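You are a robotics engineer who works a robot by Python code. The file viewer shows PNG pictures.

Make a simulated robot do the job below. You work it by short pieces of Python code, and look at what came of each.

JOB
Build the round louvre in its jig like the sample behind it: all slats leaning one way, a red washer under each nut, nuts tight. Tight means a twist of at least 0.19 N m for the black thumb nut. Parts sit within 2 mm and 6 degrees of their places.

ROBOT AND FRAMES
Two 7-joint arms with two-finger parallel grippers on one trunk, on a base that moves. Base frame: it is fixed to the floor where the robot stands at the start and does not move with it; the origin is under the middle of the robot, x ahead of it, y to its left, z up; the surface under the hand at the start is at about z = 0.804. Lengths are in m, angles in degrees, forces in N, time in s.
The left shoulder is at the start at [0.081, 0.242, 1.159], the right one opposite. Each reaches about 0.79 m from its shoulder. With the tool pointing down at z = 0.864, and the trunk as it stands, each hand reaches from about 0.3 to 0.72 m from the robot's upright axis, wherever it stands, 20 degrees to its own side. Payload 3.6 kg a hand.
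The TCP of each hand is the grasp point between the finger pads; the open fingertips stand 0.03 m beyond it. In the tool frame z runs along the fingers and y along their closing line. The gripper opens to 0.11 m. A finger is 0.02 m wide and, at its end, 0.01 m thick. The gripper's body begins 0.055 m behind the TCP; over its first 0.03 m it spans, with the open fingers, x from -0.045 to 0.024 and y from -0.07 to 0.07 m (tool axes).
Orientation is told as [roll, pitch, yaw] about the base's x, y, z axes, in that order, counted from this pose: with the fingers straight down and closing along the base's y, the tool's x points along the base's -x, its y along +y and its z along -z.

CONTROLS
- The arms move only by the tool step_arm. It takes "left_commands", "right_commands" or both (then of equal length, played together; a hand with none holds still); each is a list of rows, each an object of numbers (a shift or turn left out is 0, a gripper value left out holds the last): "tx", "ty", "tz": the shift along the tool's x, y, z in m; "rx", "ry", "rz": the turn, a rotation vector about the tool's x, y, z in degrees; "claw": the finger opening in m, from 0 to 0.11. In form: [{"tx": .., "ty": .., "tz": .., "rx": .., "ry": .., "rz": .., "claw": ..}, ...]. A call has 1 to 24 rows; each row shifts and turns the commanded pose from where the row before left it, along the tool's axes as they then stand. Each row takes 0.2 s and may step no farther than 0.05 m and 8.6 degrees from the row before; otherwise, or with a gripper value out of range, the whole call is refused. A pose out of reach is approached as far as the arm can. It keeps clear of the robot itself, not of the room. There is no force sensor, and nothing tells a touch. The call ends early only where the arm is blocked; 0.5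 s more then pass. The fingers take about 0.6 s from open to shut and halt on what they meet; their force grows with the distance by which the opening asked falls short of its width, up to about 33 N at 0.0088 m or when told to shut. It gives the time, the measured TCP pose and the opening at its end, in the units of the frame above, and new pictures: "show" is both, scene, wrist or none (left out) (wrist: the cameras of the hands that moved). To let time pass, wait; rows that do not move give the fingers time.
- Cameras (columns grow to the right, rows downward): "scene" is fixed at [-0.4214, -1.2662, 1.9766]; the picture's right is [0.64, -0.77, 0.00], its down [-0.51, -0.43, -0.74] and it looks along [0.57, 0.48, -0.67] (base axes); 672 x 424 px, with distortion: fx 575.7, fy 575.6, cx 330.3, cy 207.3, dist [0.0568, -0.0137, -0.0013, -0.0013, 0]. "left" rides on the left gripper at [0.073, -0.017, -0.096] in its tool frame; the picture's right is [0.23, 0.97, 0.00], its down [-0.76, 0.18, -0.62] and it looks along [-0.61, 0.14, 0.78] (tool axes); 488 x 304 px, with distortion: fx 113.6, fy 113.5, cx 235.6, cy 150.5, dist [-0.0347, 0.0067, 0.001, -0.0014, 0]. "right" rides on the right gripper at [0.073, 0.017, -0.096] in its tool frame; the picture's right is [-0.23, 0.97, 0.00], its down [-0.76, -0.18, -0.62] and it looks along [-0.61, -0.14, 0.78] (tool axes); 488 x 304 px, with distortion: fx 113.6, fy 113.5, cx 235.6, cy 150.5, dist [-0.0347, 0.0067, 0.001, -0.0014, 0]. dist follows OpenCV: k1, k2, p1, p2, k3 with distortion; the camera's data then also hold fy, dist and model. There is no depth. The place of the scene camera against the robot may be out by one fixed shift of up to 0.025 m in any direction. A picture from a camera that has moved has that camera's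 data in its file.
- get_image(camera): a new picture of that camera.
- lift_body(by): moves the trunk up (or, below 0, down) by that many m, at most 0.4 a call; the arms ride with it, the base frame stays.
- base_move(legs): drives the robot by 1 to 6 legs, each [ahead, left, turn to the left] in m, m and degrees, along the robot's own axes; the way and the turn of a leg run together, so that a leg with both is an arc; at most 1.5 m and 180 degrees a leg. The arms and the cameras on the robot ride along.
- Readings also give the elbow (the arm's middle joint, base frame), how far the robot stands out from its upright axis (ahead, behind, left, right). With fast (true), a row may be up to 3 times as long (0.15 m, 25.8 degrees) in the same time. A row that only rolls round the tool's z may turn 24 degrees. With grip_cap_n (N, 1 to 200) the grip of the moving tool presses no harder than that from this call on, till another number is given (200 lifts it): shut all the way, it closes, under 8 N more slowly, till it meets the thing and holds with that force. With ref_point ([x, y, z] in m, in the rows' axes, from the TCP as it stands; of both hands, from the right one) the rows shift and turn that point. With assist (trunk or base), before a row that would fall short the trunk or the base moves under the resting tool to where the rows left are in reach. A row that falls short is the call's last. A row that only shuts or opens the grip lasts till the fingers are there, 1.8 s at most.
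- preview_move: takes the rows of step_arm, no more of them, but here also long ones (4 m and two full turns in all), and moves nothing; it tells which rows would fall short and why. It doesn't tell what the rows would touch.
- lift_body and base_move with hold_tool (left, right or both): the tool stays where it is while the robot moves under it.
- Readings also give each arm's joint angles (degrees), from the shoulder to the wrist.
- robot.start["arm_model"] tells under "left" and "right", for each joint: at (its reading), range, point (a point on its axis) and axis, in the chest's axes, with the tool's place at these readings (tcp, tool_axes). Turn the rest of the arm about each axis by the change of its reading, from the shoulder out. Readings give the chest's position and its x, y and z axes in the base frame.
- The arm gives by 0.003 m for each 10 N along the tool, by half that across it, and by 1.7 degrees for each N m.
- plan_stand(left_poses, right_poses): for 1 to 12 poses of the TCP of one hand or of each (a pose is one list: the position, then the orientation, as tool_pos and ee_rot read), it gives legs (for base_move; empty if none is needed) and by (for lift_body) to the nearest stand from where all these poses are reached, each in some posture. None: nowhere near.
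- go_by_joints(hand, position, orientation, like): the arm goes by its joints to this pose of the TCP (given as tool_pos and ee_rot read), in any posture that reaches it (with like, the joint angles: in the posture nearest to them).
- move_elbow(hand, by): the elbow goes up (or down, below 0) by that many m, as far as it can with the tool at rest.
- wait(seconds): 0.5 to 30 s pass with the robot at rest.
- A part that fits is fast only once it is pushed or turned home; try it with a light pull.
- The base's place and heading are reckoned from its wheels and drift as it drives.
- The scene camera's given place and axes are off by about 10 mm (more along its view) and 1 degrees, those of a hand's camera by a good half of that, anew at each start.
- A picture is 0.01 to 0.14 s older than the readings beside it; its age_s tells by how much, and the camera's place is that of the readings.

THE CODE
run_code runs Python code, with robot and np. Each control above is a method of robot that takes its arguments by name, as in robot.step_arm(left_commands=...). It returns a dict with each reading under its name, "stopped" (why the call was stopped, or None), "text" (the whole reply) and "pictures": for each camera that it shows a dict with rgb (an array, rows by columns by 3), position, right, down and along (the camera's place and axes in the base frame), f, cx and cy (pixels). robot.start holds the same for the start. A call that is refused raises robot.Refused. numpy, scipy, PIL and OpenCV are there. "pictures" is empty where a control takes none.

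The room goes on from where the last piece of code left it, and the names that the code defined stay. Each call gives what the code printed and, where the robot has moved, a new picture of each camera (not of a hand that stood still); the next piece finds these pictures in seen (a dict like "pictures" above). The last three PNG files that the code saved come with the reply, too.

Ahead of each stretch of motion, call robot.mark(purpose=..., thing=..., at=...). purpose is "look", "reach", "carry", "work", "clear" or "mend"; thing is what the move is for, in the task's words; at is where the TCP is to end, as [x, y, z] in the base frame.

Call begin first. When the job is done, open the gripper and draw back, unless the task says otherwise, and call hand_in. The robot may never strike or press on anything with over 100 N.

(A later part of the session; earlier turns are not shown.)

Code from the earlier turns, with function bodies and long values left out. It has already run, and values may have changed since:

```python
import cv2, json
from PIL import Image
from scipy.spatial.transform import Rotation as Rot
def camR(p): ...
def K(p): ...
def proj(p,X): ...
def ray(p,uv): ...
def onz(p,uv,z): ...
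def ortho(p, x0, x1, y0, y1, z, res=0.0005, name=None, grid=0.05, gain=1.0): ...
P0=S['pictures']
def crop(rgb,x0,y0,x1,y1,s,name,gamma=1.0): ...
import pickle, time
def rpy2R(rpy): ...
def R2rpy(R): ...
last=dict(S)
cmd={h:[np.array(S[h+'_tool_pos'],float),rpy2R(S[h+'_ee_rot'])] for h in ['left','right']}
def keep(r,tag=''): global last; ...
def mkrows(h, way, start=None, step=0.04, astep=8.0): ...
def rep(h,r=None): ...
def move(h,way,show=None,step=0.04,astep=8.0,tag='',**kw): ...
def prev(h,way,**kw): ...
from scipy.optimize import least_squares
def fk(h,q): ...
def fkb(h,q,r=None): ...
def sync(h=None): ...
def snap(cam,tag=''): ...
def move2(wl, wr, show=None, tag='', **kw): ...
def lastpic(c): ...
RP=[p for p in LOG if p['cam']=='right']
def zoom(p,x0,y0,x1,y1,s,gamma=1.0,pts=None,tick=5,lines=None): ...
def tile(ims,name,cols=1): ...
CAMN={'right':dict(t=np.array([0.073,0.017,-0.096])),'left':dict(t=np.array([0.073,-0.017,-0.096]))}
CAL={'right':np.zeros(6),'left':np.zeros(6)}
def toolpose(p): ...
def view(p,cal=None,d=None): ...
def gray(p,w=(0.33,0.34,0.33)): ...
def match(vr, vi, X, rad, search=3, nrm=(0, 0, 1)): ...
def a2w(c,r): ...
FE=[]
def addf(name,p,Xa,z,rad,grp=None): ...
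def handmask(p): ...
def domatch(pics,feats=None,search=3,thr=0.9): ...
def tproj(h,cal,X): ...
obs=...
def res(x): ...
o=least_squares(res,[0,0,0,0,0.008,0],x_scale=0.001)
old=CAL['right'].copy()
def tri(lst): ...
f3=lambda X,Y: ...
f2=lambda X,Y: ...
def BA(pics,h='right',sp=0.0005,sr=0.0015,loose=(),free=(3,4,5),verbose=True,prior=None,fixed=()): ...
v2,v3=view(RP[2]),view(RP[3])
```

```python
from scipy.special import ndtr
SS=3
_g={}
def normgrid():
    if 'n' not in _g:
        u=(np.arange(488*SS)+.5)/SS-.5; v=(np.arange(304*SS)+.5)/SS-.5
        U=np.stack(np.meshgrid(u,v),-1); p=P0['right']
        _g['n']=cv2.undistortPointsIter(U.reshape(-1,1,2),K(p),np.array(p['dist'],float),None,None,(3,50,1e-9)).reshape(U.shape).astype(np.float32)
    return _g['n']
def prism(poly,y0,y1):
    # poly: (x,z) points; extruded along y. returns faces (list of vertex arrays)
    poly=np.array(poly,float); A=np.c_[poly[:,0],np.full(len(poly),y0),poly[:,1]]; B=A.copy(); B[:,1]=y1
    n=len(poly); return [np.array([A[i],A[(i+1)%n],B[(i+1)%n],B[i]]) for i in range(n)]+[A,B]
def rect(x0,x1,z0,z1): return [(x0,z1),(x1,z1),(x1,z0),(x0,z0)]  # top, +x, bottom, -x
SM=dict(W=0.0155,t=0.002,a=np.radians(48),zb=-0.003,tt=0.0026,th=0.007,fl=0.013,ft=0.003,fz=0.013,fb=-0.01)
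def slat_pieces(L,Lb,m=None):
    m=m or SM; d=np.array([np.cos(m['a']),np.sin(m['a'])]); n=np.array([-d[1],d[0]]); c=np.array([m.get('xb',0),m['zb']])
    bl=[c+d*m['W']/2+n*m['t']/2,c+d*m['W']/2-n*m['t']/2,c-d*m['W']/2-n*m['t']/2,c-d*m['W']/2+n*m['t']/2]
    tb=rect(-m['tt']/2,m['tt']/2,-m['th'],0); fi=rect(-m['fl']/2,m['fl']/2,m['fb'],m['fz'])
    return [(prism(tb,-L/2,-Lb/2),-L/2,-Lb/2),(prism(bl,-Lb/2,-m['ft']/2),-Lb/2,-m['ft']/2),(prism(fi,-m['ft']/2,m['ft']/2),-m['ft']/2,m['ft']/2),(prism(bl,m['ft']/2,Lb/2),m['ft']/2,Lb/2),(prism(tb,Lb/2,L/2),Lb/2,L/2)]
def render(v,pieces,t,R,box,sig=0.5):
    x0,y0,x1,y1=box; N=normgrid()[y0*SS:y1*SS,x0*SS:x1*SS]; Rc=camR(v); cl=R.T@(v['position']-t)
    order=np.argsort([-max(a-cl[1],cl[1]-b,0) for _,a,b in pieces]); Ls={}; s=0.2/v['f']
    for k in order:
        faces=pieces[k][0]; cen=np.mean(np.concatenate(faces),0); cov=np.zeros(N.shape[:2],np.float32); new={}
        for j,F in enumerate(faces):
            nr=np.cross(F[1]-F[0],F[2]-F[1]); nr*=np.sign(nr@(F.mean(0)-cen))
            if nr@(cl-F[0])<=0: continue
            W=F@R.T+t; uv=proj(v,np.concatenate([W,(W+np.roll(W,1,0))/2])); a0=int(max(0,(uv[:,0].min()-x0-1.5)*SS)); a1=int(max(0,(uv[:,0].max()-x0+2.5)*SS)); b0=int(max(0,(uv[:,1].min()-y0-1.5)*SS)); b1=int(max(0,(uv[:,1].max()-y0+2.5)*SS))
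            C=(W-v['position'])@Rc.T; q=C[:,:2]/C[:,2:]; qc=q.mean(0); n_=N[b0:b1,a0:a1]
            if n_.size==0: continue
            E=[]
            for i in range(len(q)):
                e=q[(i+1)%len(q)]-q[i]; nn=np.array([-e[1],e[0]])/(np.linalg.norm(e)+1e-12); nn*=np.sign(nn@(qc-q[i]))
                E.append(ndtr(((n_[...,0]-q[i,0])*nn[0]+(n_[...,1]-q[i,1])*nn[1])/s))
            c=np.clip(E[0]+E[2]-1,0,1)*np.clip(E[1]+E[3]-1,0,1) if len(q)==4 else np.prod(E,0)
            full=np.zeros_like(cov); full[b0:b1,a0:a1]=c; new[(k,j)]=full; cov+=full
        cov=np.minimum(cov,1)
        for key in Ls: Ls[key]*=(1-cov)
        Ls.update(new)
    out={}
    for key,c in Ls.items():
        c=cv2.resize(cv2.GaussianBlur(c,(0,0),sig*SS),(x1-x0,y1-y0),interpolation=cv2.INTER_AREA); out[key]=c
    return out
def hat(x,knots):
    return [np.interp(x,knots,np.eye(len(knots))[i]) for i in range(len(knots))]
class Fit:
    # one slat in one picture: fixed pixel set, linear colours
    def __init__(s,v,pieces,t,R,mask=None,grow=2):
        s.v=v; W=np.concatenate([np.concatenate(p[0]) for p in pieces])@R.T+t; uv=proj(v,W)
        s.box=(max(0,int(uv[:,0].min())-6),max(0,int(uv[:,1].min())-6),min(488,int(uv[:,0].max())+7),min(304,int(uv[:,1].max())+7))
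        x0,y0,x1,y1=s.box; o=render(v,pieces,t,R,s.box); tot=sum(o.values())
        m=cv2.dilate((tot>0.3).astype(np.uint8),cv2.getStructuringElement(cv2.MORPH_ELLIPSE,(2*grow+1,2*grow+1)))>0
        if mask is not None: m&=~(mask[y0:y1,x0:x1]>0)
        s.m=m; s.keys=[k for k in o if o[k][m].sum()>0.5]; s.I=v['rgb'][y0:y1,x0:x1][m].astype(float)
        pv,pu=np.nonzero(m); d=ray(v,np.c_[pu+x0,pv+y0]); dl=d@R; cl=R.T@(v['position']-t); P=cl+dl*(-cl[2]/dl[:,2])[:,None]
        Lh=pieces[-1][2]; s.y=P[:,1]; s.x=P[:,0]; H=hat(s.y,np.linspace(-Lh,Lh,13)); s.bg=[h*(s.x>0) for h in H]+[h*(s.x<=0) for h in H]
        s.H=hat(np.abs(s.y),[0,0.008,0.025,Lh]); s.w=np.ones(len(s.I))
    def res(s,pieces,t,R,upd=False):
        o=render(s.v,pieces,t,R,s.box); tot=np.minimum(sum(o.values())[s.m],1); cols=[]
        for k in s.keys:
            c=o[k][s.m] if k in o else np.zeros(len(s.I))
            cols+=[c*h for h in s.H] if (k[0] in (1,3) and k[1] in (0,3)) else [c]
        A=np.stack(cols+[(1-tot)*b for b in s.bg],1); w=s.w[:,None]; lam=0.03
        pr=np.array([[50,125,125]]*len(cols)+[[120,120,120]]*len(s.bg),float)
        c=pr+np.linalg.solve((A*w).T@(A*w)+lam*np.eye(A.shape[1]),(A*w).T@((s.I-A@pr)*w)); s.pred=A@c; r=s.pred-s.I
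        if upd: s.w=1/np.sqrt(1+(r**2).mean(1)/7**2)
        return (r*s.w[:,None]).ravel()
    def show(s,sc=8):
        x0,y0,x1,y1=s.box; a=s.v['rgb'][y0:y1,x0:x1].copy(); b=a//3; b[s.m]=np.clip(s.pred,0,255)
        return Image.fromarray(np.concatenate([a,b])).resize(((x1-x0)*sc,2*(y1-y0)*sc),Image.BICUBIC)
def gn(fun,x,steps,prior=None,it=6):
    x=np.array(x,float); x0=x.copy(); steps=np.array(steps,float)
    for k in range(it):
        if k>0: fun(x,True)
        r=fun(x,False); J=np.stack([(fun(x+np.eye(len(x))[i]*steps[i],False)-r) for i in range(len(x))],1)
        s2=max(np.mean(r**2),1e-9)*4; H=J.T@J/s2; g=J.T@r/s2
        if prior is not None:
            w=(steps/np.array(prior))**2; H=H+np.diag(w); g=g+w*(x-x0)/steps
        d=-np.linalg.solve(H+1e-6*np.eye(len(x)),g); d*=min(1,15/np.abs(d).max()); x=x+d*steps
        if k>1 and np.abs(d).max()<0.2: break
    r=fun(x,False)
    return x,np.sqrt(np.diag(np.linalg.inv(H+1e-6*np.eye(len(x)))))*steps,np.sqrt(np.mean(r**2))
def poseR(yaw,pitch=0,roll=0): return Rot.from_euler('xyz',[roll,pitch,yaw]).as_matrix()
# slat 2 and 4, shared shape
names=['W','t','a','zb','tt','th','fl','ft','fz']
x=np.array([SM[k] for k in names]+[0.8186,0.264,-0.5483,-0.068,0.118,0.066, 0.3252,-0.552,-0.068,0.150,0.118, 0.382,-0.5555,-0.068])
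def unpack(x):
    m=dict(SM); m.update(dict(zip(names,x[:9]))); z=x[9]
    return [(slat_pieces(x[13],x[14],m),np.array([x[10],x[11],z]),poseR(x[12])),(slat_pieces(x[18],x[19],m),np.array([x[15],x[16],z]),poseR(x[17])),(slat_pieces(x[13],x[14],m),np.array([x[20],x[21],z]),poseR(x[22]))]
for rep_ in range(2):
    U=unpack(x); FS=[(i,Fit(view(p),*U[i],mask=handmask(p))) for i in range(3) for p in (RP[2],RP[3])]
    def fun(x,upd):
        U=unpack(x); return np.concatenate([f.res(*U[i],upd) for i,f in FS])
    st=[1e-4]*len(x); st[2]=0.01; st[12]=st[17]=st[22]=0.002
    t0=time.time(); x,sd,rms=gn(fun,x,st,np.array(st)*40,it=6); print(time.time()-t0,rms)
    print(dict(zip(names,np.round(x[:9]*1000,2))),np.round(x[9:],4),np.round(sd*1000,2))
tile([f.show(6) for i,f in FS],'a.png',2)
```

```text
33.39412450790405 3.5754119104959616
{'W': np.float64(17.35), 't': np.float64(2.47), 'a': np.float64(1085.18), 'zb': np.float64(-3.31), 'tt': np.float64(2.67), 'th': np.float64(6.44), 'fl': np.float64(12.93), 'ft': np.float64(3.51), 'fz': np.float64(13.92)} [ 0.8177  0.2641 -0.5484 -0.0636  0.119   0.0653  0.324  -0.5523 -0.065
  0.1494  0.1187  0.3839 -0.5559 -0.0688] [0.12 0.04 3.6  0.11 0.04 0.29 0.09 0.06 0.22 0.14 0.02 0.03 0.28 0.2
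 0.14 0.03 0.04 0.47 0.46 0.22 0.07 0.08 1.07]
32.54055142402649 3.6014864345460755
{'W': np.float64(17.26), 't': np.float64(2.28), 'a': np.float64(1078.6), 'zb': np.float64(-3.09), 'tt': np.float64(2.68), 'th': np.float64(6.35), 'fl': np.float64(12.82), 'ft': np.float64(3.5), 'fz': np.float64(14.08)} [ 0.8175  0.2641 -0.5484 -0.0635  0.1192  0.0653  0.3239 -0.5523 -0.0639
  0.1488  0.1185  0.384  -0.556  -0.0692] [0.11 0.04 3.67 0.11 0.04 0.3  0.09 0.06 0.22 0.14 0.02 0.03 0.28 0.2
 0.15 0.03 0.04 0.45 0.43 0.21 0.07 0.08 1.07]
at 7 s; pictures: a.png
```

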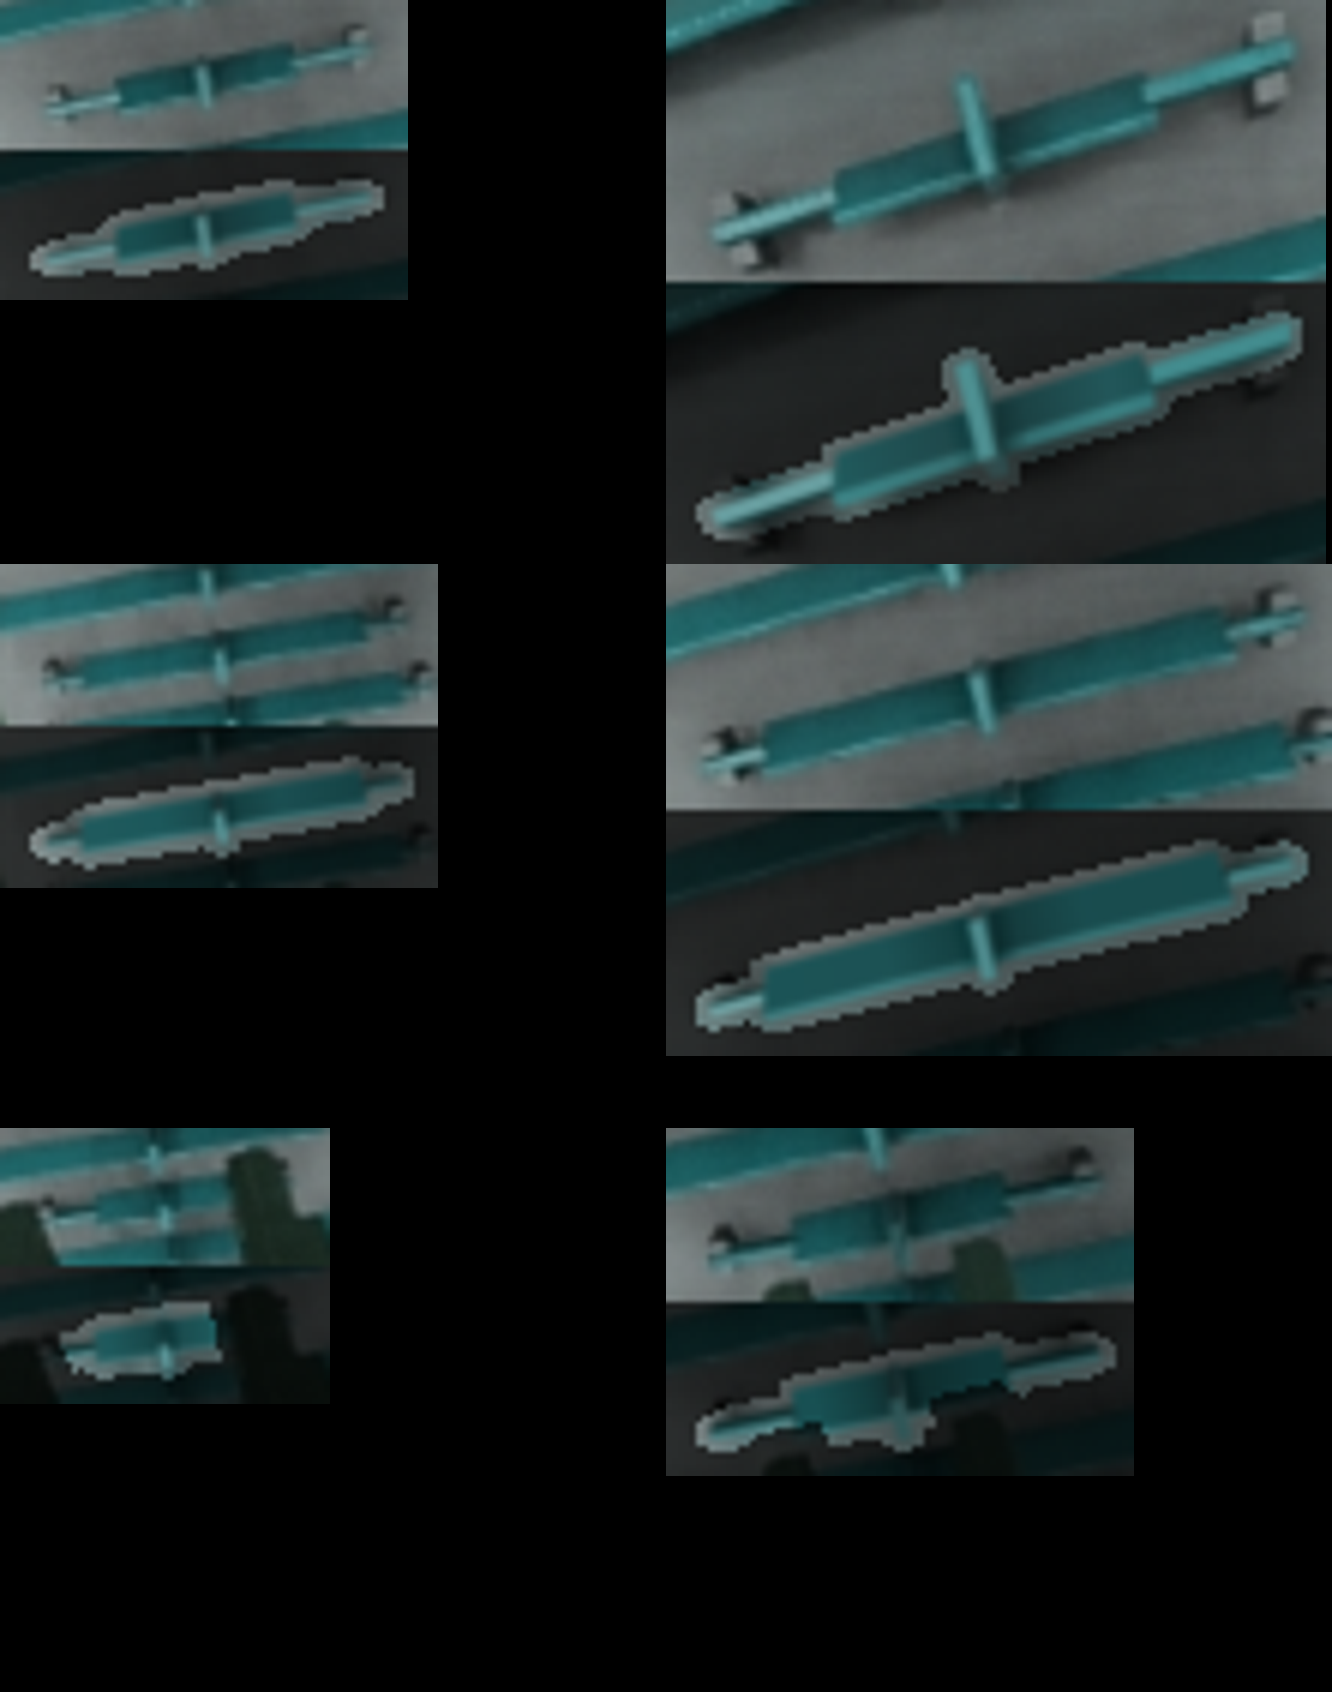

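```python
SM.update(dict(zip(names,x[:9])))
def setcmd(h,p=None):
    t,R=view(p or lastpic(h))['T']; cmd[h]=[t.copy(),R.copy()]
def T(p): 
    t,R=view(p)['T']; return np.round(t,4),np.round(R2rpy(R),2)
print(T(RP[2]),T(RP[3]))
setcmd('right')
robot.mark(purpose='reach',thing='shortest slat, by its fin',at=[0.382,-0.556,0.8548])
r=move('right',[([0.382,-0.556,0.87],[0,0,-3.8],0.02),([0.382,-0.556,0.8548],None,0.02,0.01)],show='wrist',tag='at6')
p=lastpic('right'); RP.append(p); domatch([p]); BA(RP,loose=[RP[0]],prior=(CAL['right'].copy(),np.array([1,1,1,.02,.02,.004])))
print(T(p))
tile([zoom(p,170,85,310,175,10,0.7)],'a.png')
```

```text
(array([ 0.2991, -0.5495,  0.9913]), array([-0.36, -0.04,  0.11])) (array([ 0.3732, -0.5561,  0.905 ]), array([-0.43,  0.08, -2.64]))
t 8.1 right pos [0.3828, -0.5566, 0.8556] rot [0.3, 0.0, -3.6] open 0.0202 err mm [ 0.8 -0.6  0.8] stopped None
cal t [ 5.2 -1.4 -4.2] +- [1000. 1000. 1000.] rot deg [-0.75 -0.21  0.93] +- [0.07 0.09 0.2 ]
  start 25 med 0.03 max 0.13 [1.1 4.9 0.9] [ 0.03 -0.01 -0.14]
  stand1 27 med 0.04 max 0.29 [ 0.5  0.4 -0. ] [-0.01 -0.07  0.03]
  in1 29 med 0.03 max 0.12 [-0.4 -0.4 -0.2] [-0.03  0.06 -0.04]
  over6 28 med 0.02 max 0.10 [ 0.1 -0.2 -0. ] [0.03 0.01 0.02]
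  at6 19 med 0.02 max 0.08 [-0.2  0.2 -0.1] [-0.02 -0.   -0.03]
{'n': 0.8077, 'pcb': 0.8163, 'rack': 0.8036, 'scr': 0.8238, 'w': 0.8043} [ 0.8  0.6  0.7 11.6  0.8]
(array([ 0.3831, -0.5561,  0.8562]), array([ 0.26, -0.06, -3.65]))
at 8 s; pictures: scene, right, a.png
```

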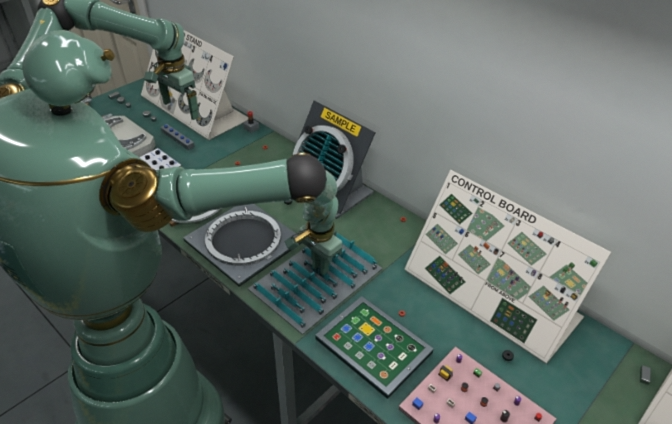

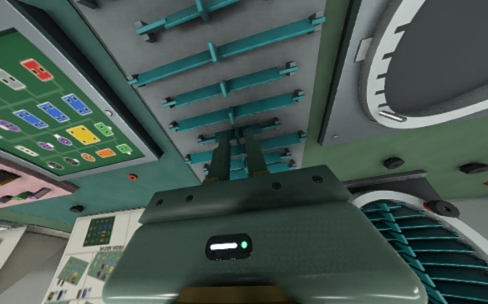

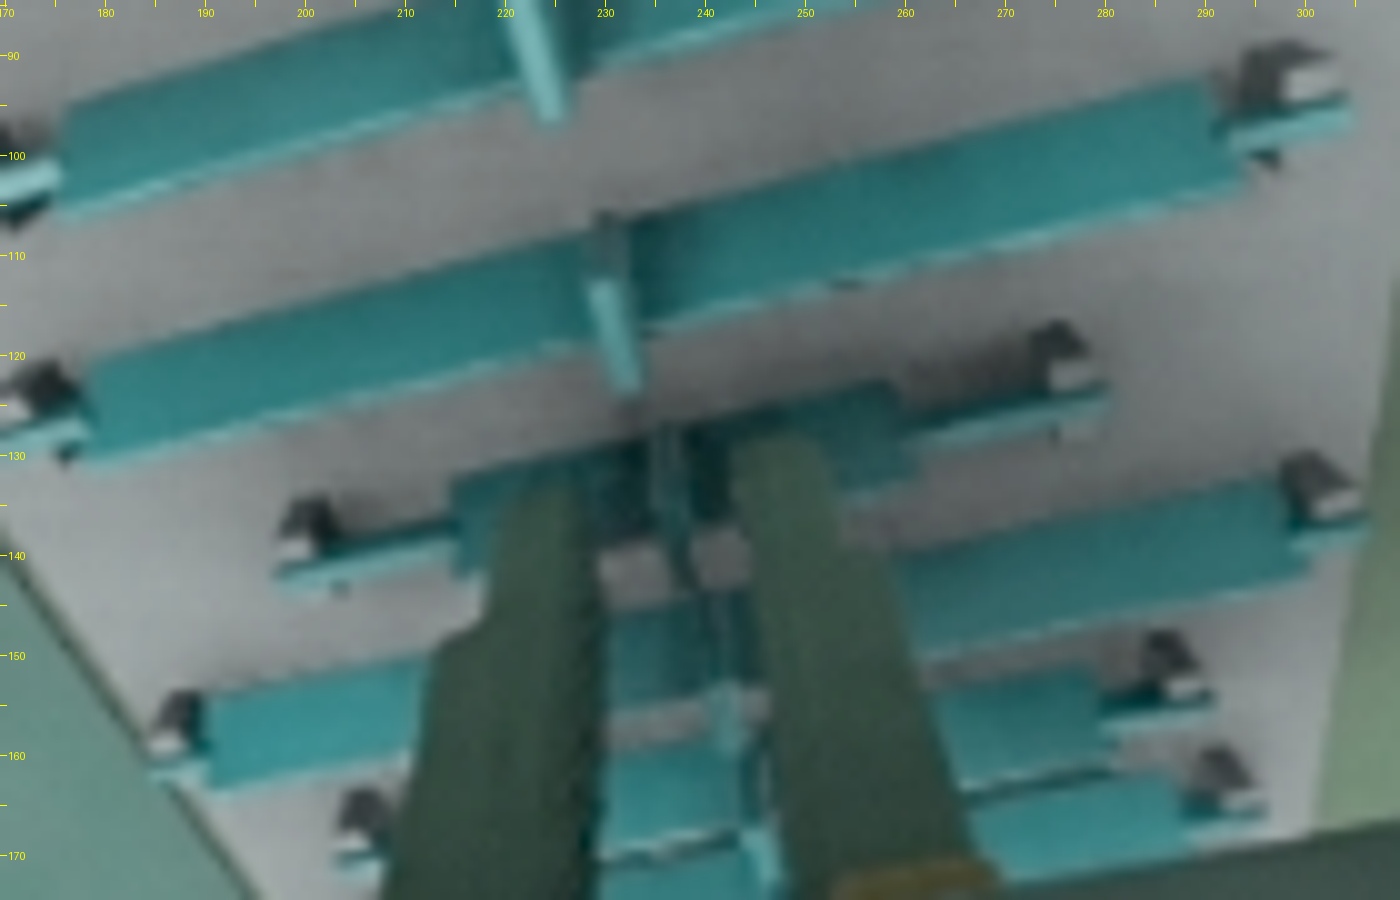

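```python
tile([zoom(RP[2],290,20,430,145,8,1.0),zoom(RP[3],325,0,465,130,8,1.0)],'a.png',2)
tile([zoom(RP[4],345,0,488,140,8,1.0)],'b.png')
tile([zoom(RP[4],345,165,488,304,8,0.7)],'c.png')
```

```text
at 8 s; pictures: b.png, c.png
```

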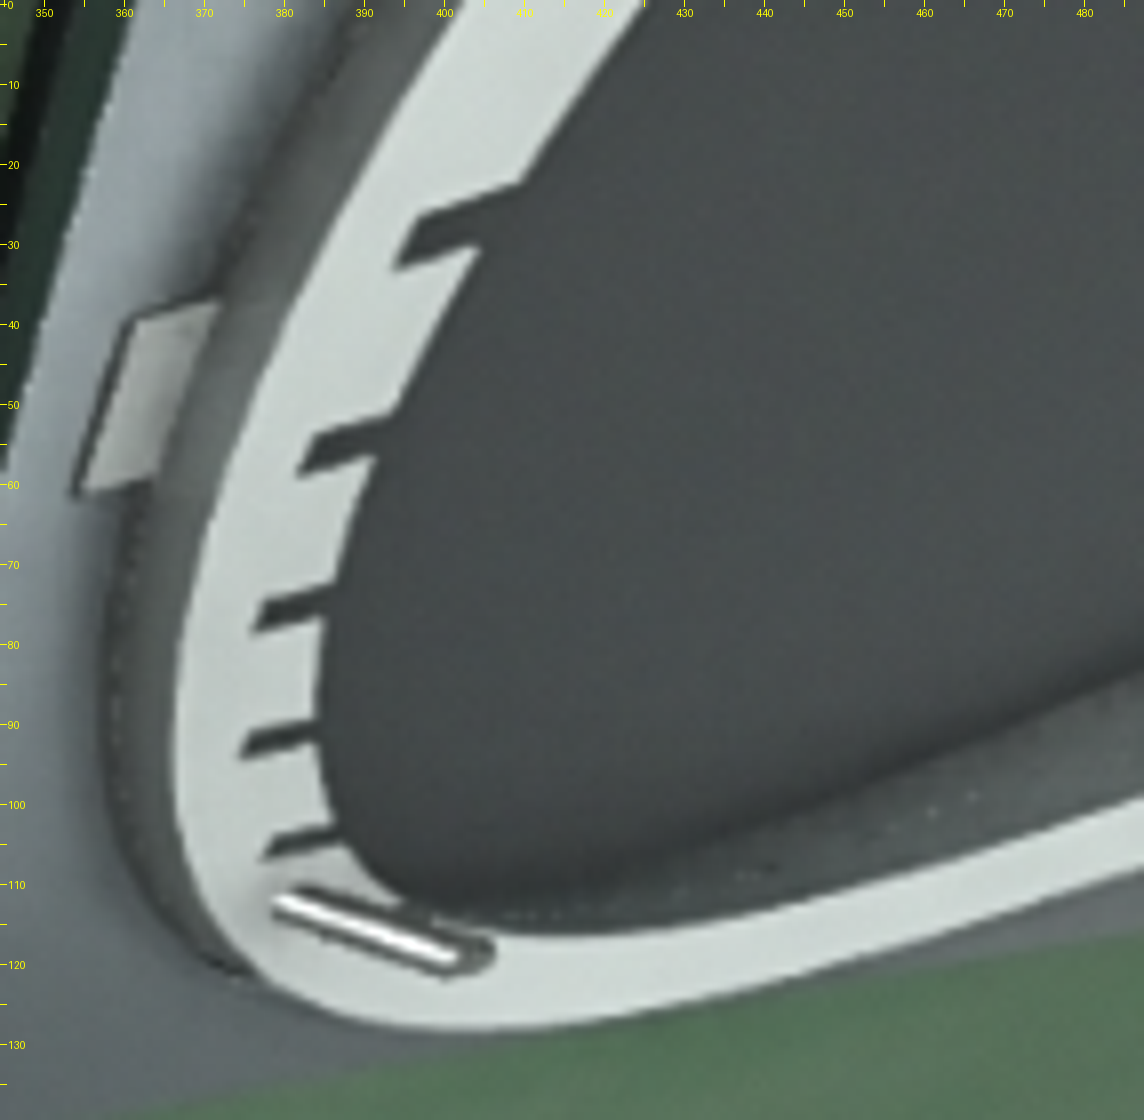

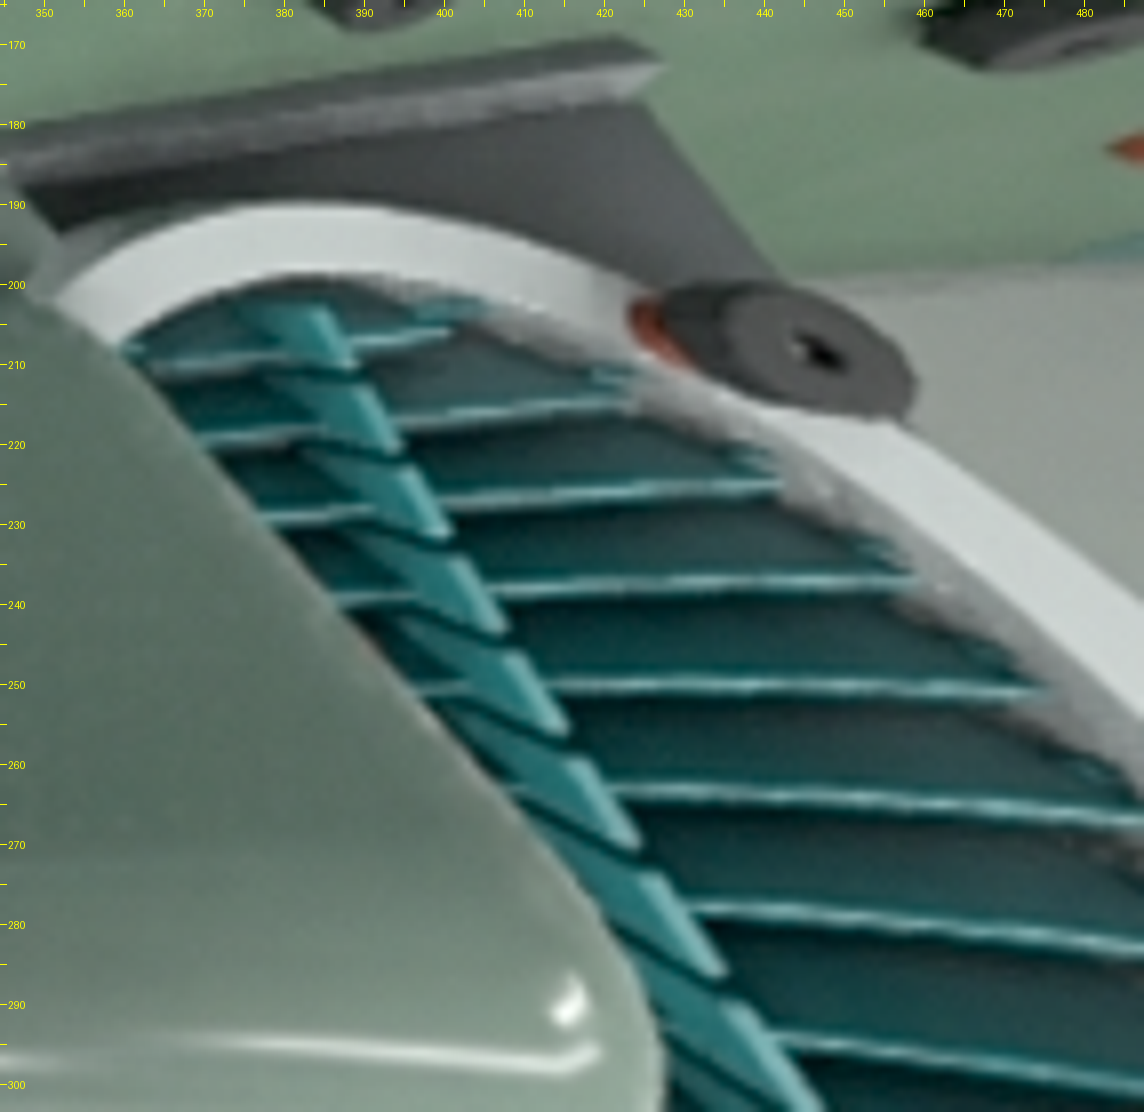

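```python
RM=dict(Ro=0.105,Ri=0.088,pitch=0.0168,sw=0.003,E=[0.060,0.075,0.086,0.0915,0.094])
RING=np.array([0.337,-0.313,0.820,np.radians(-3.8),0,0])
STUD=np.array([[1,1],[1,-1],[-1,1],[-1,-1]])*0.068; STUDH=0.027
def ringT(g): return np.array(g[:3]),poseR(g[3],g[4],g[5])
def slotx(k,m=None): return (4.5-k)*(m or RM)['pitch']   # k=0 is the far slot
def slotE(k,m=None): return (m or RM)['E'][min(k,9-k)]
def capsule_mask(v,segs,rad,grow=1):
    m=np.zeros((304,488),np.uint8)
    for a,b in segs:
        P=np.array([c+rad*np.array([np.cos(t),np.sin(t),0]) for c in (a,b) for t in np.linspace(0,6.28,10)]); uv=proj(v,P)
        Cc=(P-v['position'])@camR(v).T
        if (Cc[:,2]>0.02).all() and (np.hypot(Cc[:,0],Cc[:,1])/Cc[:,2]).max()<4: cv2.fillConvexPoly(m,cv2.convexHull(np.round(uv).astype(np.int32)),1)
    return cv2.dilate(m,np.ones((2*grow+1,2*grow+1),np.uint8))
class RingFit:
    def __init__(s,v,g,m,mask,band=2.5):
        s.v=v; N=normgrid(); t,R=ringT(g)
        s.D=(np.concatenate([N,np.ones_like(N[...,:1])],-1)@camR(v).astype(np.float32)); s.box=(0,0,488,304)
        P=s.plane(g); r=np.hypot(P[...,0],P[...,1]); ok=(r<m['Ro']+0.012)&(r>m['Ri']-0.012)&(s.D[...,2]<-0.05)
        vv,uu=np.nonzero(ok); s.box=(uu.min()//SS,vv.min()//SS,uu.max()//SS+1,vv.max()//SS+1); x0,y0,x1,y1=s.box
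        s.D=s.D[y0*SS:y1*SS,x0*SS:x1*SS]; P=s.plane(g)
        gx=np.gradient(P[...,0]); gy=np.gradient(P[...,1]); r=np.hypot(P[...,0],P[...,1]); gr=np.gradient(r)
        s.sx=np.hypot(*gx)*SS*0.2; s.sy=np.hypot(*gy)*SS*0.2; s.sr=np.hypot(*gr)*SS*0.2
        top,ins,sl,out=s.cov(g,m); edge=((top>0.2)&(top<0.8))|((cv2.erode((top>.5).astype(np.uint8),np.ones((3,3)))==0)&(top>.5))
        M=cv2.dilate(edge.astype(np.uint8),cv2.getStructuringElement(cv2.MORPH_ELLIPSE,(5,5)))>0
        sm=capsule_mask(v,[(t+R@np.r_[q,0],t+R@np.r_[q,STUDH]) for q in STUD],0.004)
        s.m=M&~((mask|sm)[y0:y1,x0:x1]>0); s.I=v['rgb'][y0:y1,x0:x1].astype(float).mean(-1)[s.m]
        Pp=P[SS//2::SS,SS//2::SS][s.m]; th=np.arctan2(Pp[:,1],Pp[:,0]); s.P=Pp
        def chat(n):
            u=(th/(2*np.pi)*n)%n; return np.stack([np.clip(1-np.abs((u-i+n/2)%n-n/2),0,1) for i in range(n)],1)
        s.H=chat(24); k=np.clip(np.round(4.5-Pp[:,0]/m['pitch']),0,9).astype(int)+10*(Pp[:,1]>0); s.K=np.eye(20)[k]; s.w=np.ones(len(s.I))
    def plane(s,g):
        t,R=ringT(g); cl=(R.T@(s.v['position']-t)).astype(np.float32); d=s.D@R.astype(np.float32)
        return cl[:2]+d[...,:2]*(-cl[2]/np.minimum(d[...,2:],-1e-3))
    def cov(s,g,m):
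        P=s.plane(g); r=np.hypot(P[...,0],P[...,1]); k=np.clip(np.round(4.5-P[...,0]/m['pitch']),0,9).astype(int)
        dx=P[...,0]-(4.5-k)*m['pitch']; E=np.array(m['E'])[np.minimum(k,9-k)]
        slot=(ndtr((dx+m['sw']/2)/s.sx)-ndtr((dx-m['sw']/2)/s.sx))*ndtr((E-np.abs(P[...,1]))/s.sy)
        ins=ndtr((m['Ri']-r)/s.sr); out=ndtr((r-m['Ro'])/s.sr); an=np.clip(1-ins-out,0,1); x0,y0,x1,y1=s.box
        f=lambda c:cv2.resize(cv2.GaussianBlur(c.astype(np.float32),(0,0),0.5*SS),(x1-x0,y1-y0),interpolation=cv2.INTER_AREA)
        return f(an*(1-slot)),f(ins),f(an*slot),f(out)
    def res(s,g,m,upd=False):
        top,ins,sl,out=[c[s.m][:,None] for c in s.cov(g,m)]
        A=np.concatenate([top*s.H,ins*s.H,sl*s.K,out*s.H],1); pr=np.r_[[200]*24,[70]*24,[70]*20,[110]*24]; w=s.w[:,None]
        lam=np.r_[[0.02]*48,[0.3]*20,[0.02]*24]
        c=pr+np.linalg.solve((A*w).T@(A*w)+np.diag(lam),(A*w).T@((s.I-A@pr)*s.w)); s.pred=A@c; r=s.pred-s.I
        if upd: s.w=1/np.sqrt(1+r**2/8**2)
        return r*s.w
    def show(s,sc=5):
        x0,y0,x1,y1=s.box; a=s.v['rgb'][y0:y1,x0:x1].copy(); b=a//3; b[s.m]=np.clip(128+3*(s.pred-s.I),0,255)[:,None]
        return Image.fromarray(np.concatenate([a,b],1)).resize((2*(x1-x0)*sc,(y1-y0)*sc),Image.BICUBIC)
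v2,v3,v4=[view(p) for p in RP[2:5]]
for z in (0.816,0.820,0.824): print(z,np.round(onz(v4,[379,76.2],z),4),np.round(onz(v3,[130+1070/5-.5,347/5-.5],z),4))
print(tri([(v4,(402.5,118.7)),(v3,(130+1150/5-.5,572/5-.5)),(v2,(100+853/4-.5,530/4-.5))]))
print(tri([(v4,(380.5,112.3)),(v3,(130+1098/5-.5,550/5-.5))]))
tile([Image.fromarray(ortho(v,0.22,0.46,-0.44,-0.19,0.820,0.0004)) for v in (v2,v3,v4)],'a.png',3)
```

```text
0.816 [[ 0.3638 -0.3866  0.816 ]] [[ 0.3449 -0.3921  0.816 ]]
0.82 [[ 0.3622 -0.3909  0.82  ]] [[ 0.3439 -0.3952  0.82  ]]
0.824 [[ 0.3605 -0.3951  0.824 ]] [[ 0.3428 -0.3982  0.824 ]]
(array([ 0.40257849, -0.37807835,  0.84790737]), [array([-0.27, -0.92]), array([ 0.13, -0.56]), array([0.02, 0.71])])
(array([ 0.40883265, -0.37065944,  0.82041072]), [array([ 0.11, -0.16]), array([-0.07,  0.12])])
at 8 s; pictures: a.png
```

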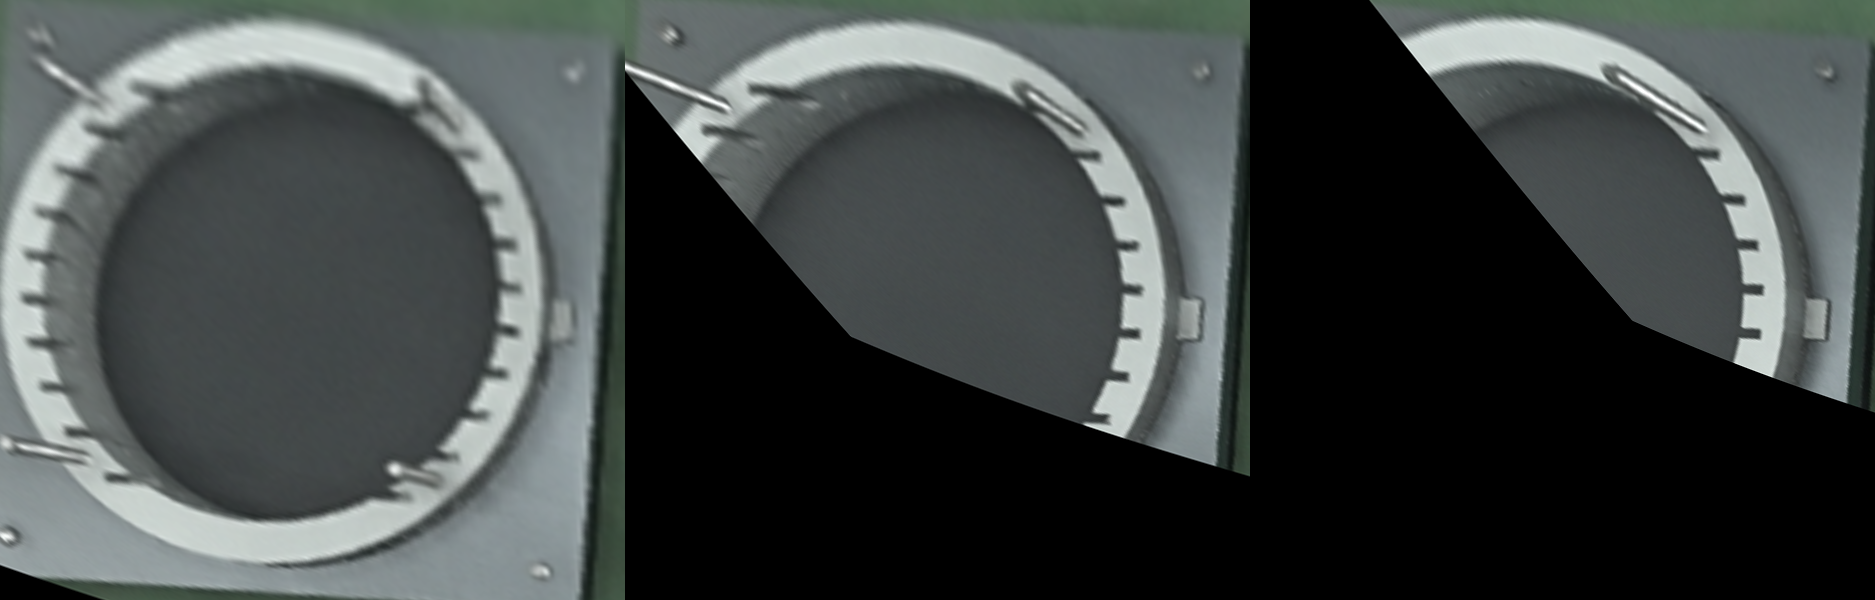

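```python
robot.mark(purpose='reach',thing='shortest slat, by its fin',at=[0.381,-0.5555,0.8535])
r=move('right',[([0.381,-0.5555,0.8535],None,0.012),(None,None,0.0)],show='wrist',tag='grip6')
pg=lastpic('right')
robot.mark(purpose='carry',thing='shortest slat to the far slot',at=[0.375,-0.305,0.915])
r=move('right',[([0.381,-0.5555,0.875],None,None,0.012),([0.381,-0.545,0.915],None),([0.375,-0.305,0.915],None)],show='wrist',tag='carry6')
p=lastpic('right')
tile([zoom(pg,170,105,310,165,10,0.7),zoom(p,170,105,310,165,10,0.7)],'a.png')
```

```text
t 8.5 right pos [0.3808, -0.5559, 0.8539] rot [0.3, -0.1, -3.7] open 0.0028 err mm [-0.2 -0.4  0.4] stopped None
t 11.0 right pos [0.3761, -0.3653, 0.9171] rot [0.5, 0.1, -3.8] open 0.0028 err mm [  1.1 -60.3   2.1] stopped None
at 11 s; pictures: scene, right, a.png
```

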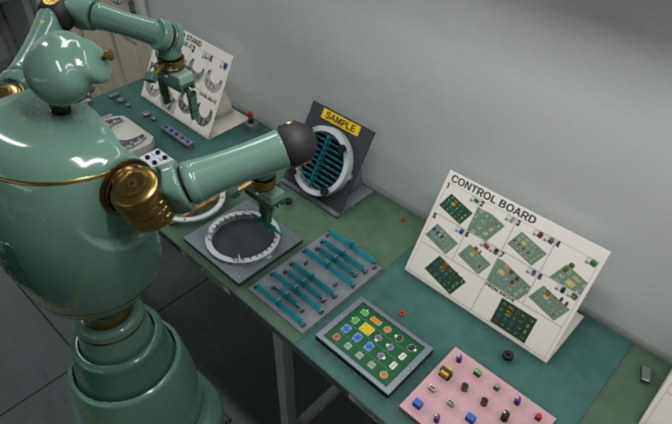

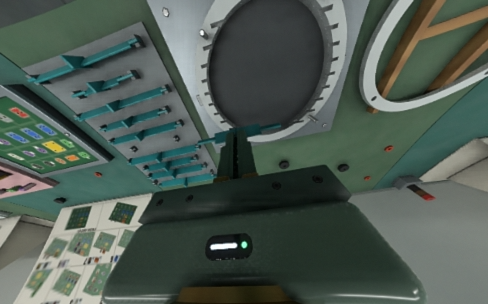

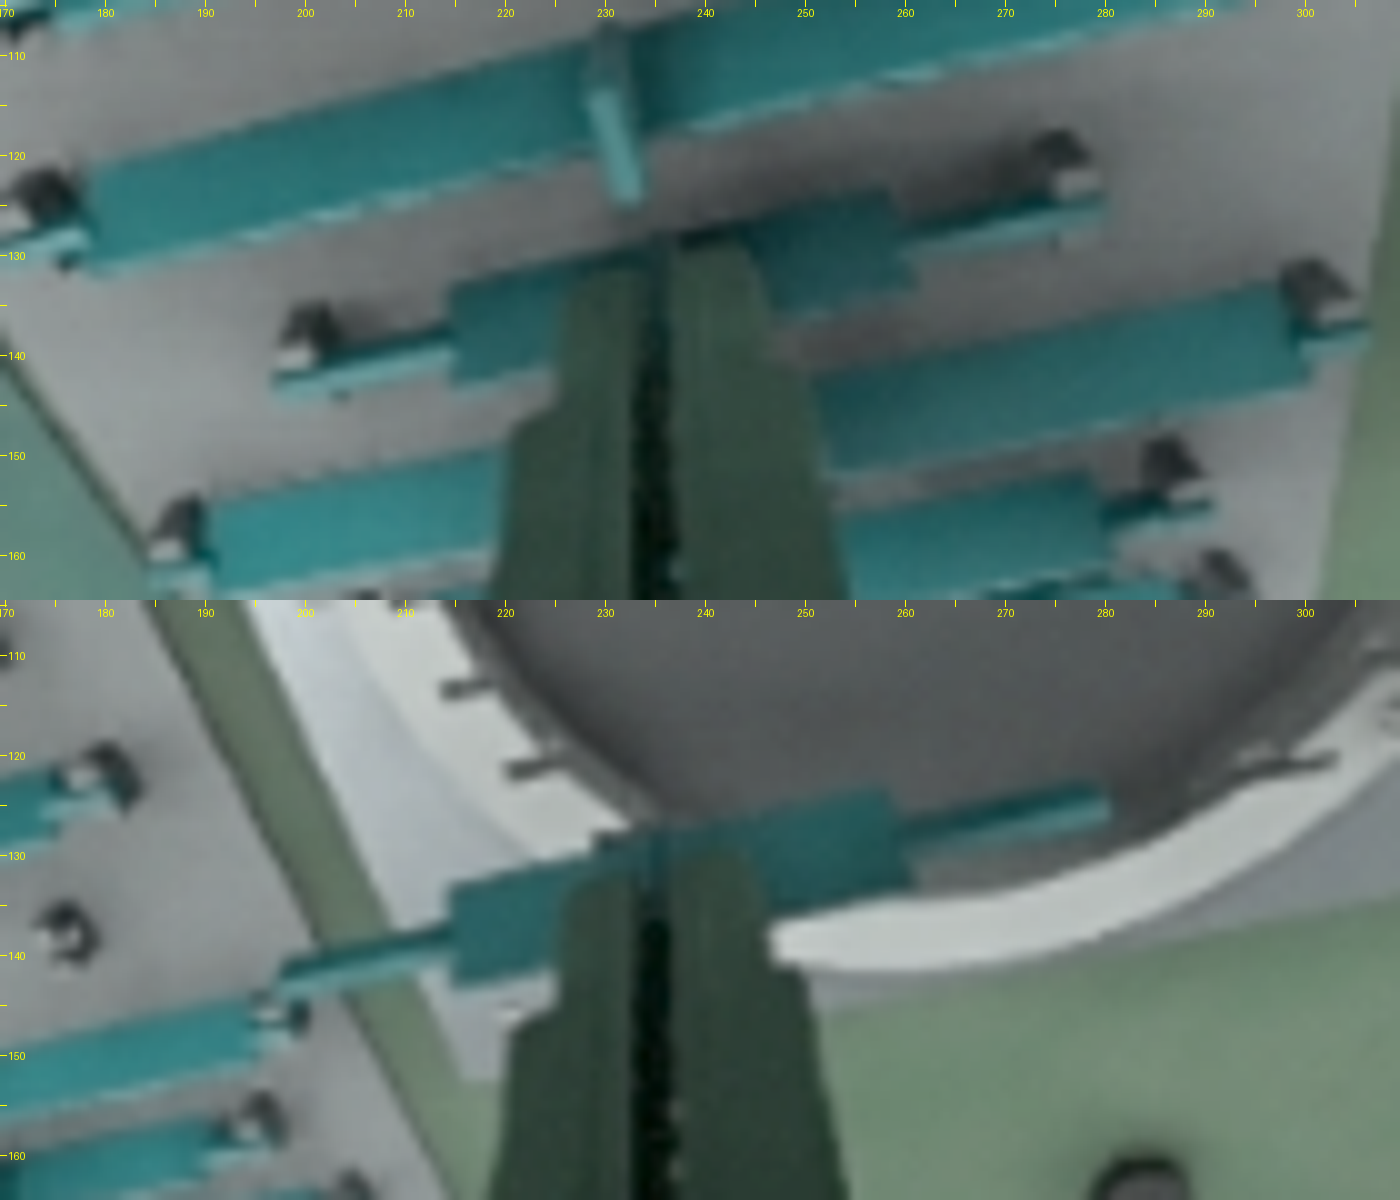

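```python
print(last['text'])
print(T(lastpic('right')))
```

```text
t: 11.0
left_tool_pos: [0.3998, -0.0205, 1.1222]
left_ee_rot: [0.0, 0.1, 0.0]
left_opening: 0.11
left_joint angles: [123.3, 37.0, -108.3, 108.9, 140.0, -98.7, 97.3]
left_elbow: [0.26, 0.2326, 1.3405]
right_tool_pos: [0.3761, -0.3653, 0.9171]
right_ee_rot: [0.5, 0.1, -3.8]
right_opening: 0.0028
right_joint angles: [-66.0, 146.9, 43.0, 113.4, 105.8, -58.5, 93.4]
right_elbow: [0.2856, -0.5691, 1.2893]
right hand out of reach, approached as far as the arm can: row 10 (row 10: joint 1, 2 at its end (1 is at the shoulder); short by 0.024 m and 0.0 degrees)
right joints allow a turn about the tool's z of: [80.0, -260.0]
trunk travel left (down, up): [-0.345, 0.418]
robot x, y, heading: [-0.0381, -0.1761, 0.1]
stands out: [0.492, 0.303, 0.476, 0.471]
chest position: [0.0034, -0.1765, 1.2299]
chest axes: [[0.9938, 0.0016, -0.1109], [-0.0016, 1.0, 0.0002], [0.1109, 0.0, 0.9938]]
(array([ 0.3771, -0.3647,  0.9165]), array([ 0.43,  0.06, -3.73]))
at 11 s; pictures: none, as the robot has not moved
```

```python
def ik(h,pos,R,ez,q0,r=None):
    def f(q):
        p,Q,pts=fkb(h,q,r); return np.r_[(p-pos)*1000,np.degrees(Rot.from_matrix(Q@R.T).as_rotvec())*3,(pts[3][2]-ez)*300]
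    o=least_squares(f,q0); return o.x,o.cost,fkb(h,o.x,r)[2][3]
q=np.array(last['right_joint angles']); Q={}
for ez in np.arange(1.29,1.0,-0.03):
    q,c,e=ik('right',np.array([0.377,-0.365,0.9165]),rpy2R([0,0,-3.8]),ez,q); print(round(ez,2),np.round(q),round(c,2),np.round(e,3)); Q[round(ez,2)]=q
for ez in (1.2,1.14):
  for P in ([0.26,-0.305,0.865],[0.26,-0.305,0.915],[0.41,-0.31,0.865],[0.23,-0.55,0.855],[0.23,-0.55,0.915],[0.51,-0.56,0.855]):
    q,c,e=ik('right',np.array(P),rpy2R([0,0,-3.8]),ez,Q[ez]); print(ez,P,np.round(q),round(c,2),np.round(e,3))
```

```text
1.29 [-66. 147.  43. 114. 106. -59.  94.] 0.0 [ 0.289 -0.571  1.29 ]
1.26 [-73. 142.  52. 114. 104. -68.  97.] 0.0 [ 0.282 -0.591  1.26 ]
1.23 [-80. 138.  62. 114. 104. -77.  99.] 0.0 [ 0.274 -0.606  1.23 ]
1.2 [-88. 136.  72. 114. 103. -86. 101.] 0.0 [ 0.265 -0.615  1.2  ]
1.17 [-97. 134.  83. 114. 103. -94. 102.] 0.0 [ 0.255 -0.62   1.17 ]
1.14 [-106.  134.   94.  114.  103. -103.  104.] 0.0 [ 0.245 -0.621  1.14 ]
1.11 [-115.  135.  105.  114.  104. -112.  106.] 0.0 [ 0.234 -0.617  1.11 ]
1.08 [-123.  138.  115.  114.  104. -121.  108.] 0.0 [ 0.223 -0.609  1.08 ]
1.05 [-131.  141.  126.  114.  106. -132.  111.] 0.0 [ 0.211 -0.595  1.05 ]
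1.02 [-138.  146.  136.  114.  109. -144.  115.] 0.0 [ 0.197 -0.575  1.02 ]
1.2 [0.26, -0.305, 0.865] [-86. 150.  53. 128.  83. -74. 131.] 0.0 [ 0.305 -0.551  1.2  ]
1.2 [0.26, -0.305, 0.915] [-87. 145.  65. 134.  94. -87. 131.] 0.0 [ 0.292 -0.577  1.2  ]
1.2 [0.41, -0.31, 0.865] [-86. 152.  61.  98. 102. -71.  97.] 0.0 [ 0.31 -0.54  1.2 ]
1.2 [0.23, -0.55, 0.855] [-110.   93.   75.  130.   78.  -71.   76.] 0.0 [ 0.062 -0.728  1.2  ]
1.2 [0.23, -0.55, 0.915] [-234.   95.  212.  137.   92.  -87.   76.] 0.0 [ 0.024 -0.73   1.2  ]
1.2 [0.51, -0.56, 0.855] [-86. 138.  54.  64. 124. -65.  40.] 0.0 [ 0.27  -0.608  1.2  ]
1.14 [0.26, -0.305, 0.865] [-101.  143.   69.  128.   86.  -90.  129.] 0.0 [ 0.276 -0.581  1.14 ]
1.14 [0.26, -0.305, 0.915] [-102.  141.   81.  134.   97. -103.  133.] 0.0 [ 0.268 -0.592  1.14 ]
1.14 [0.41, -0.31, 0.865] [-101.  148.   81.   98.   98.  -89.  100.] 0.0 [ 0.289 -0.559  1.14 ]
1.14 [0.23, -0.55, 0.855] [-378.   75.  351.  130.   82.  -88.   73.] 0.0 [ 0.015 -0.719  1.14 ]
1.14 [0.23, -0.55, 0.915] [-389.   72.  373.  137.   96. -103.   77.] 0.0 [-0.004 -0.718  1.14 ]
1.14 [0.51, -0.56, 0.855] [-106.  134.   93.   64.  106.  -85.   48.] 0.0 [ 0.244 -0.622  1.14 ]
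at 11 s; pictures: none, as the robot has not moved
```

```python
for ez,q0 in ((1.14,[74,46,-86,114,103,-103,104]),(1.08,[57,42,-65,114,104,-121,108]),(1.03,[45,36,-48,114,108,-140,114])):
  for P in ([0.375,-0.305,1.0],[0.26,-0.305,0.865],[0.26,-0.305,0.915],[0.41,-0.31,0.865],[0.41,-0.31,0.915],[0.23,-0.55,0.855],[0.23,-0.55,0.915],[0.51,-0.56,0.855]):
    q,c,e=ik('right',np.array(P),rpy2R([0,0,-3.8]),ez,q0); print(ez,P,np.round(q),round(c,2),np.round(e,3))
qa=np.array(last['right_joint angles'])
for za in (0.9165,0.98):
    qs,c,e=ik('right',np.array([0.377,-0.365,za]),rpy2R([0,0,-3.8]),1.29+(za-0.9165)*1.0,qa)
    qb,c,e=ik('right',np.array([0.375,-0.305,0.98]),rpy2R([0,0,-3.8]),1.14,[74,46,-86,114,103,-103,104])
    print(np.round(qs),np.round(qb))
    for s in np.linspace(0,1,7):
        p,R,pts=fkb('right',qs+(qb-qs)*s); print(np.round(p,3),np.round(R2rpy(R)),np.round(pts[3],3))
```

```text
1.14 [0.375, -0.305, 1.0] [  76.   35.  -73.  115.  121. -127.  125.] 0.0 [ 0.28  -0.574  1.14 ]
1.14 [0.26, -0.305, 0.865] [  79.   36. -111.  128.   86.  -90.  129.] 0.0 [ 0.276 -0.581  1.14 ]
1.14 [0.26, -0.305, 0.915] [  78.   39.  -99.  134.   97. -103.  133.] 0.0 [ 0.268 -0.592  1.14 ]
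1.14 [0.41, -0.31, 0.865] [ 79.  32. -99.  98.  98. -89. 100.] 0.0 [ 0.289 -0.559  1.14 ]
1.14 [0.41, -0.31, 0.915] [  78.   34.  -88.  103.  105. -102.  105.] 0.0 [ 0.284 -0.568  1.14 ]
1.14 [0.23, -0.55, 0.855] [-198.  105.  171.  130.   82.  -88.   73.] 0.0 [ 0.015 -0.719  1.14 ]
1.14 [0.23, -0.55, 0.915] [-209.  108.  193.  137.   96. -103.   77.] 0.0 [-0.004 -0.718  1.14 ]
1.14 [0.51, -0.56, 0.855] [ 74.  46. -87.  64. 106. -85.  48.] 0.0 [ 0.244 -0.622  1.14 ]
1.08 [0.375, -0.305, 1.0] [  62.   29.  -56.  115.  132. -153.  140.] 0.0 [ 0.266 -0.55   1.08 ]
1.08 [0.26, -0.305, 0.865] [  62.   39.  -92.  128.   89. -107.  128.] 0.0 [ 0.237 -0.592  1.08 ]
1.08 [0.26, -0.305, 0.915] [  61.   39.  -81.  134.  102. -121.  136.] 0.0 [ 0.237 -0.592  1.08 ]
1.08 [0.41, -0.31, 0.865] [  63.   32.  -78.   98.   95. -106.  102.] 0.0 [ 0.262 -0.557  1.08 ]
1.08 [0.41, -0.31, 0.915] [  62.   31.  -69.  103.  104. -121.  109.] 0.0 [ 0.262 -0.557  1.08 ]
1.08 [0.23, -0.55, 0.855] [ -21.   61.    1.  130.   85. -105.   71.] 0.0 [-0.021 -0.691  1.08 ]
1.08 [0.23, -0.55, 0.915] [ -21.   60.   13.  137.  101. -121.   80.] 0.0 [-0.022 -0.69   1.08 ]
1.08 [0.51, -0.56, 0.855] [  56.   41.  -50.   64.   92. -104.   50.] 0.0 [ 0.226 -0.605  1.08 ]
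1.03 [0.375, -0.305, 1.0] [  55.   26.  -48.  116.  152. -180.  162.] 27.73 [ 0.255 -0.534  1.052]
1.03 [0.26, -0.305, 0.865] [  46.   38.  -75.  128.   91. -123.  128.] 0.0 [ 0.198 -0.587  1.03 ]
1.03 [0.26, -0.305, 0.915] [  46.   36.  -67.  134.  107. -139.  141.] 0.0 [ 0.205 -0.579  1.03 ]
1.03 [0.41, -0.31, 0.865] [  50.   27.  -60.   98.   93. -122.  103.] 0.0 [ 0.234 -0.538  1.03 ]
1.03 [0.41, -0.31, 0.915] [  50.   25.  -52.  103.  105. -140.  114.] 0.0 [ 0.238 -0.531  1.03 ]
1.03 [0.23, -0.55, 0.855] [ -20.   48.    7.  130.   87. -120.   70.] 0.0 [-0.04  -0.652  1.03 ]
1.03 [0.23, -0.55, 0.915] [ -16.   48.   15.  137.  107. -139.   84.] 0.0 [-0.029 -0.655  1.03 ]
1.03 [0.51, -0.56, 0.855] [  46.   29.  -19.   64.   76. -121.   48.] 0.0 [ 0.221 -0.559  1.03 ]
[-66. 147.  43. 114. 106. -59.  94.] [  76.   36.  -77.  115.  116. -120.  121.]
[ 0.377 -0.365  0.917] [ 0.  0. -4.] [ 0.289 -0.571  1.29 ]
[ 0.396 -0.561  0.986] [-10. -10. -27.] [ 0.194 -0.655  1.341]
[ 0.339 -0.659  0.995] [ -7.  -9. -48.] [ 0.095 -0.711  1.313]
[ 0.303 -0.641  0.947] [ -2.   1. -56.] [ 0.051 -0.73   1.226]
[ 0.321 -0.538  0.912] [  3.  12. -48.] [ 0.087 -0.711  1.136]
[ 0.355 -0.408  0.929] [  7.  12. -28.] [ 0.18  -0.656  1.099]
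[ 0.375 -0.305  0.98 ] [ 0. -0. -4.] [ 0.279 -0.576  1.14 ]
[-52. 149.  38. 117. 118. -57.  88.] [  76.   36.  -77.  115.  116. -120.  121.]
[ 0.377 -0.365  0.98 ] [-0. -0. -4.] [ 0.271 -0.562  1.353]
[ 0.391 -0.542  1.036] [ -5.  -8. -28.] [ 0.171 -0.65   1.378]
[ 0.342 -0.632  1.03 ] [ -2.  -6. -47.] [ 0.082 -0.709  1.329]
[ 0.313 -0.616  0.976] [  3.   5. -54.] [ 0.051 -0.73   1.234]
[ 0.328 -0.523  0.936] [  7.  13. -45.] [ 0.092 -0.712  1.144]
[ 0.356 -0.404  0.942] [  8.  12. -26.] [ 0.184 -0.658  1.106]
[ 0.375 -0.305  0.98 ] [ 0. -0. -4.] [ 0.279 -0.576  1.14 ]
at 11 s; pictures: none, as the robot has not moved
```

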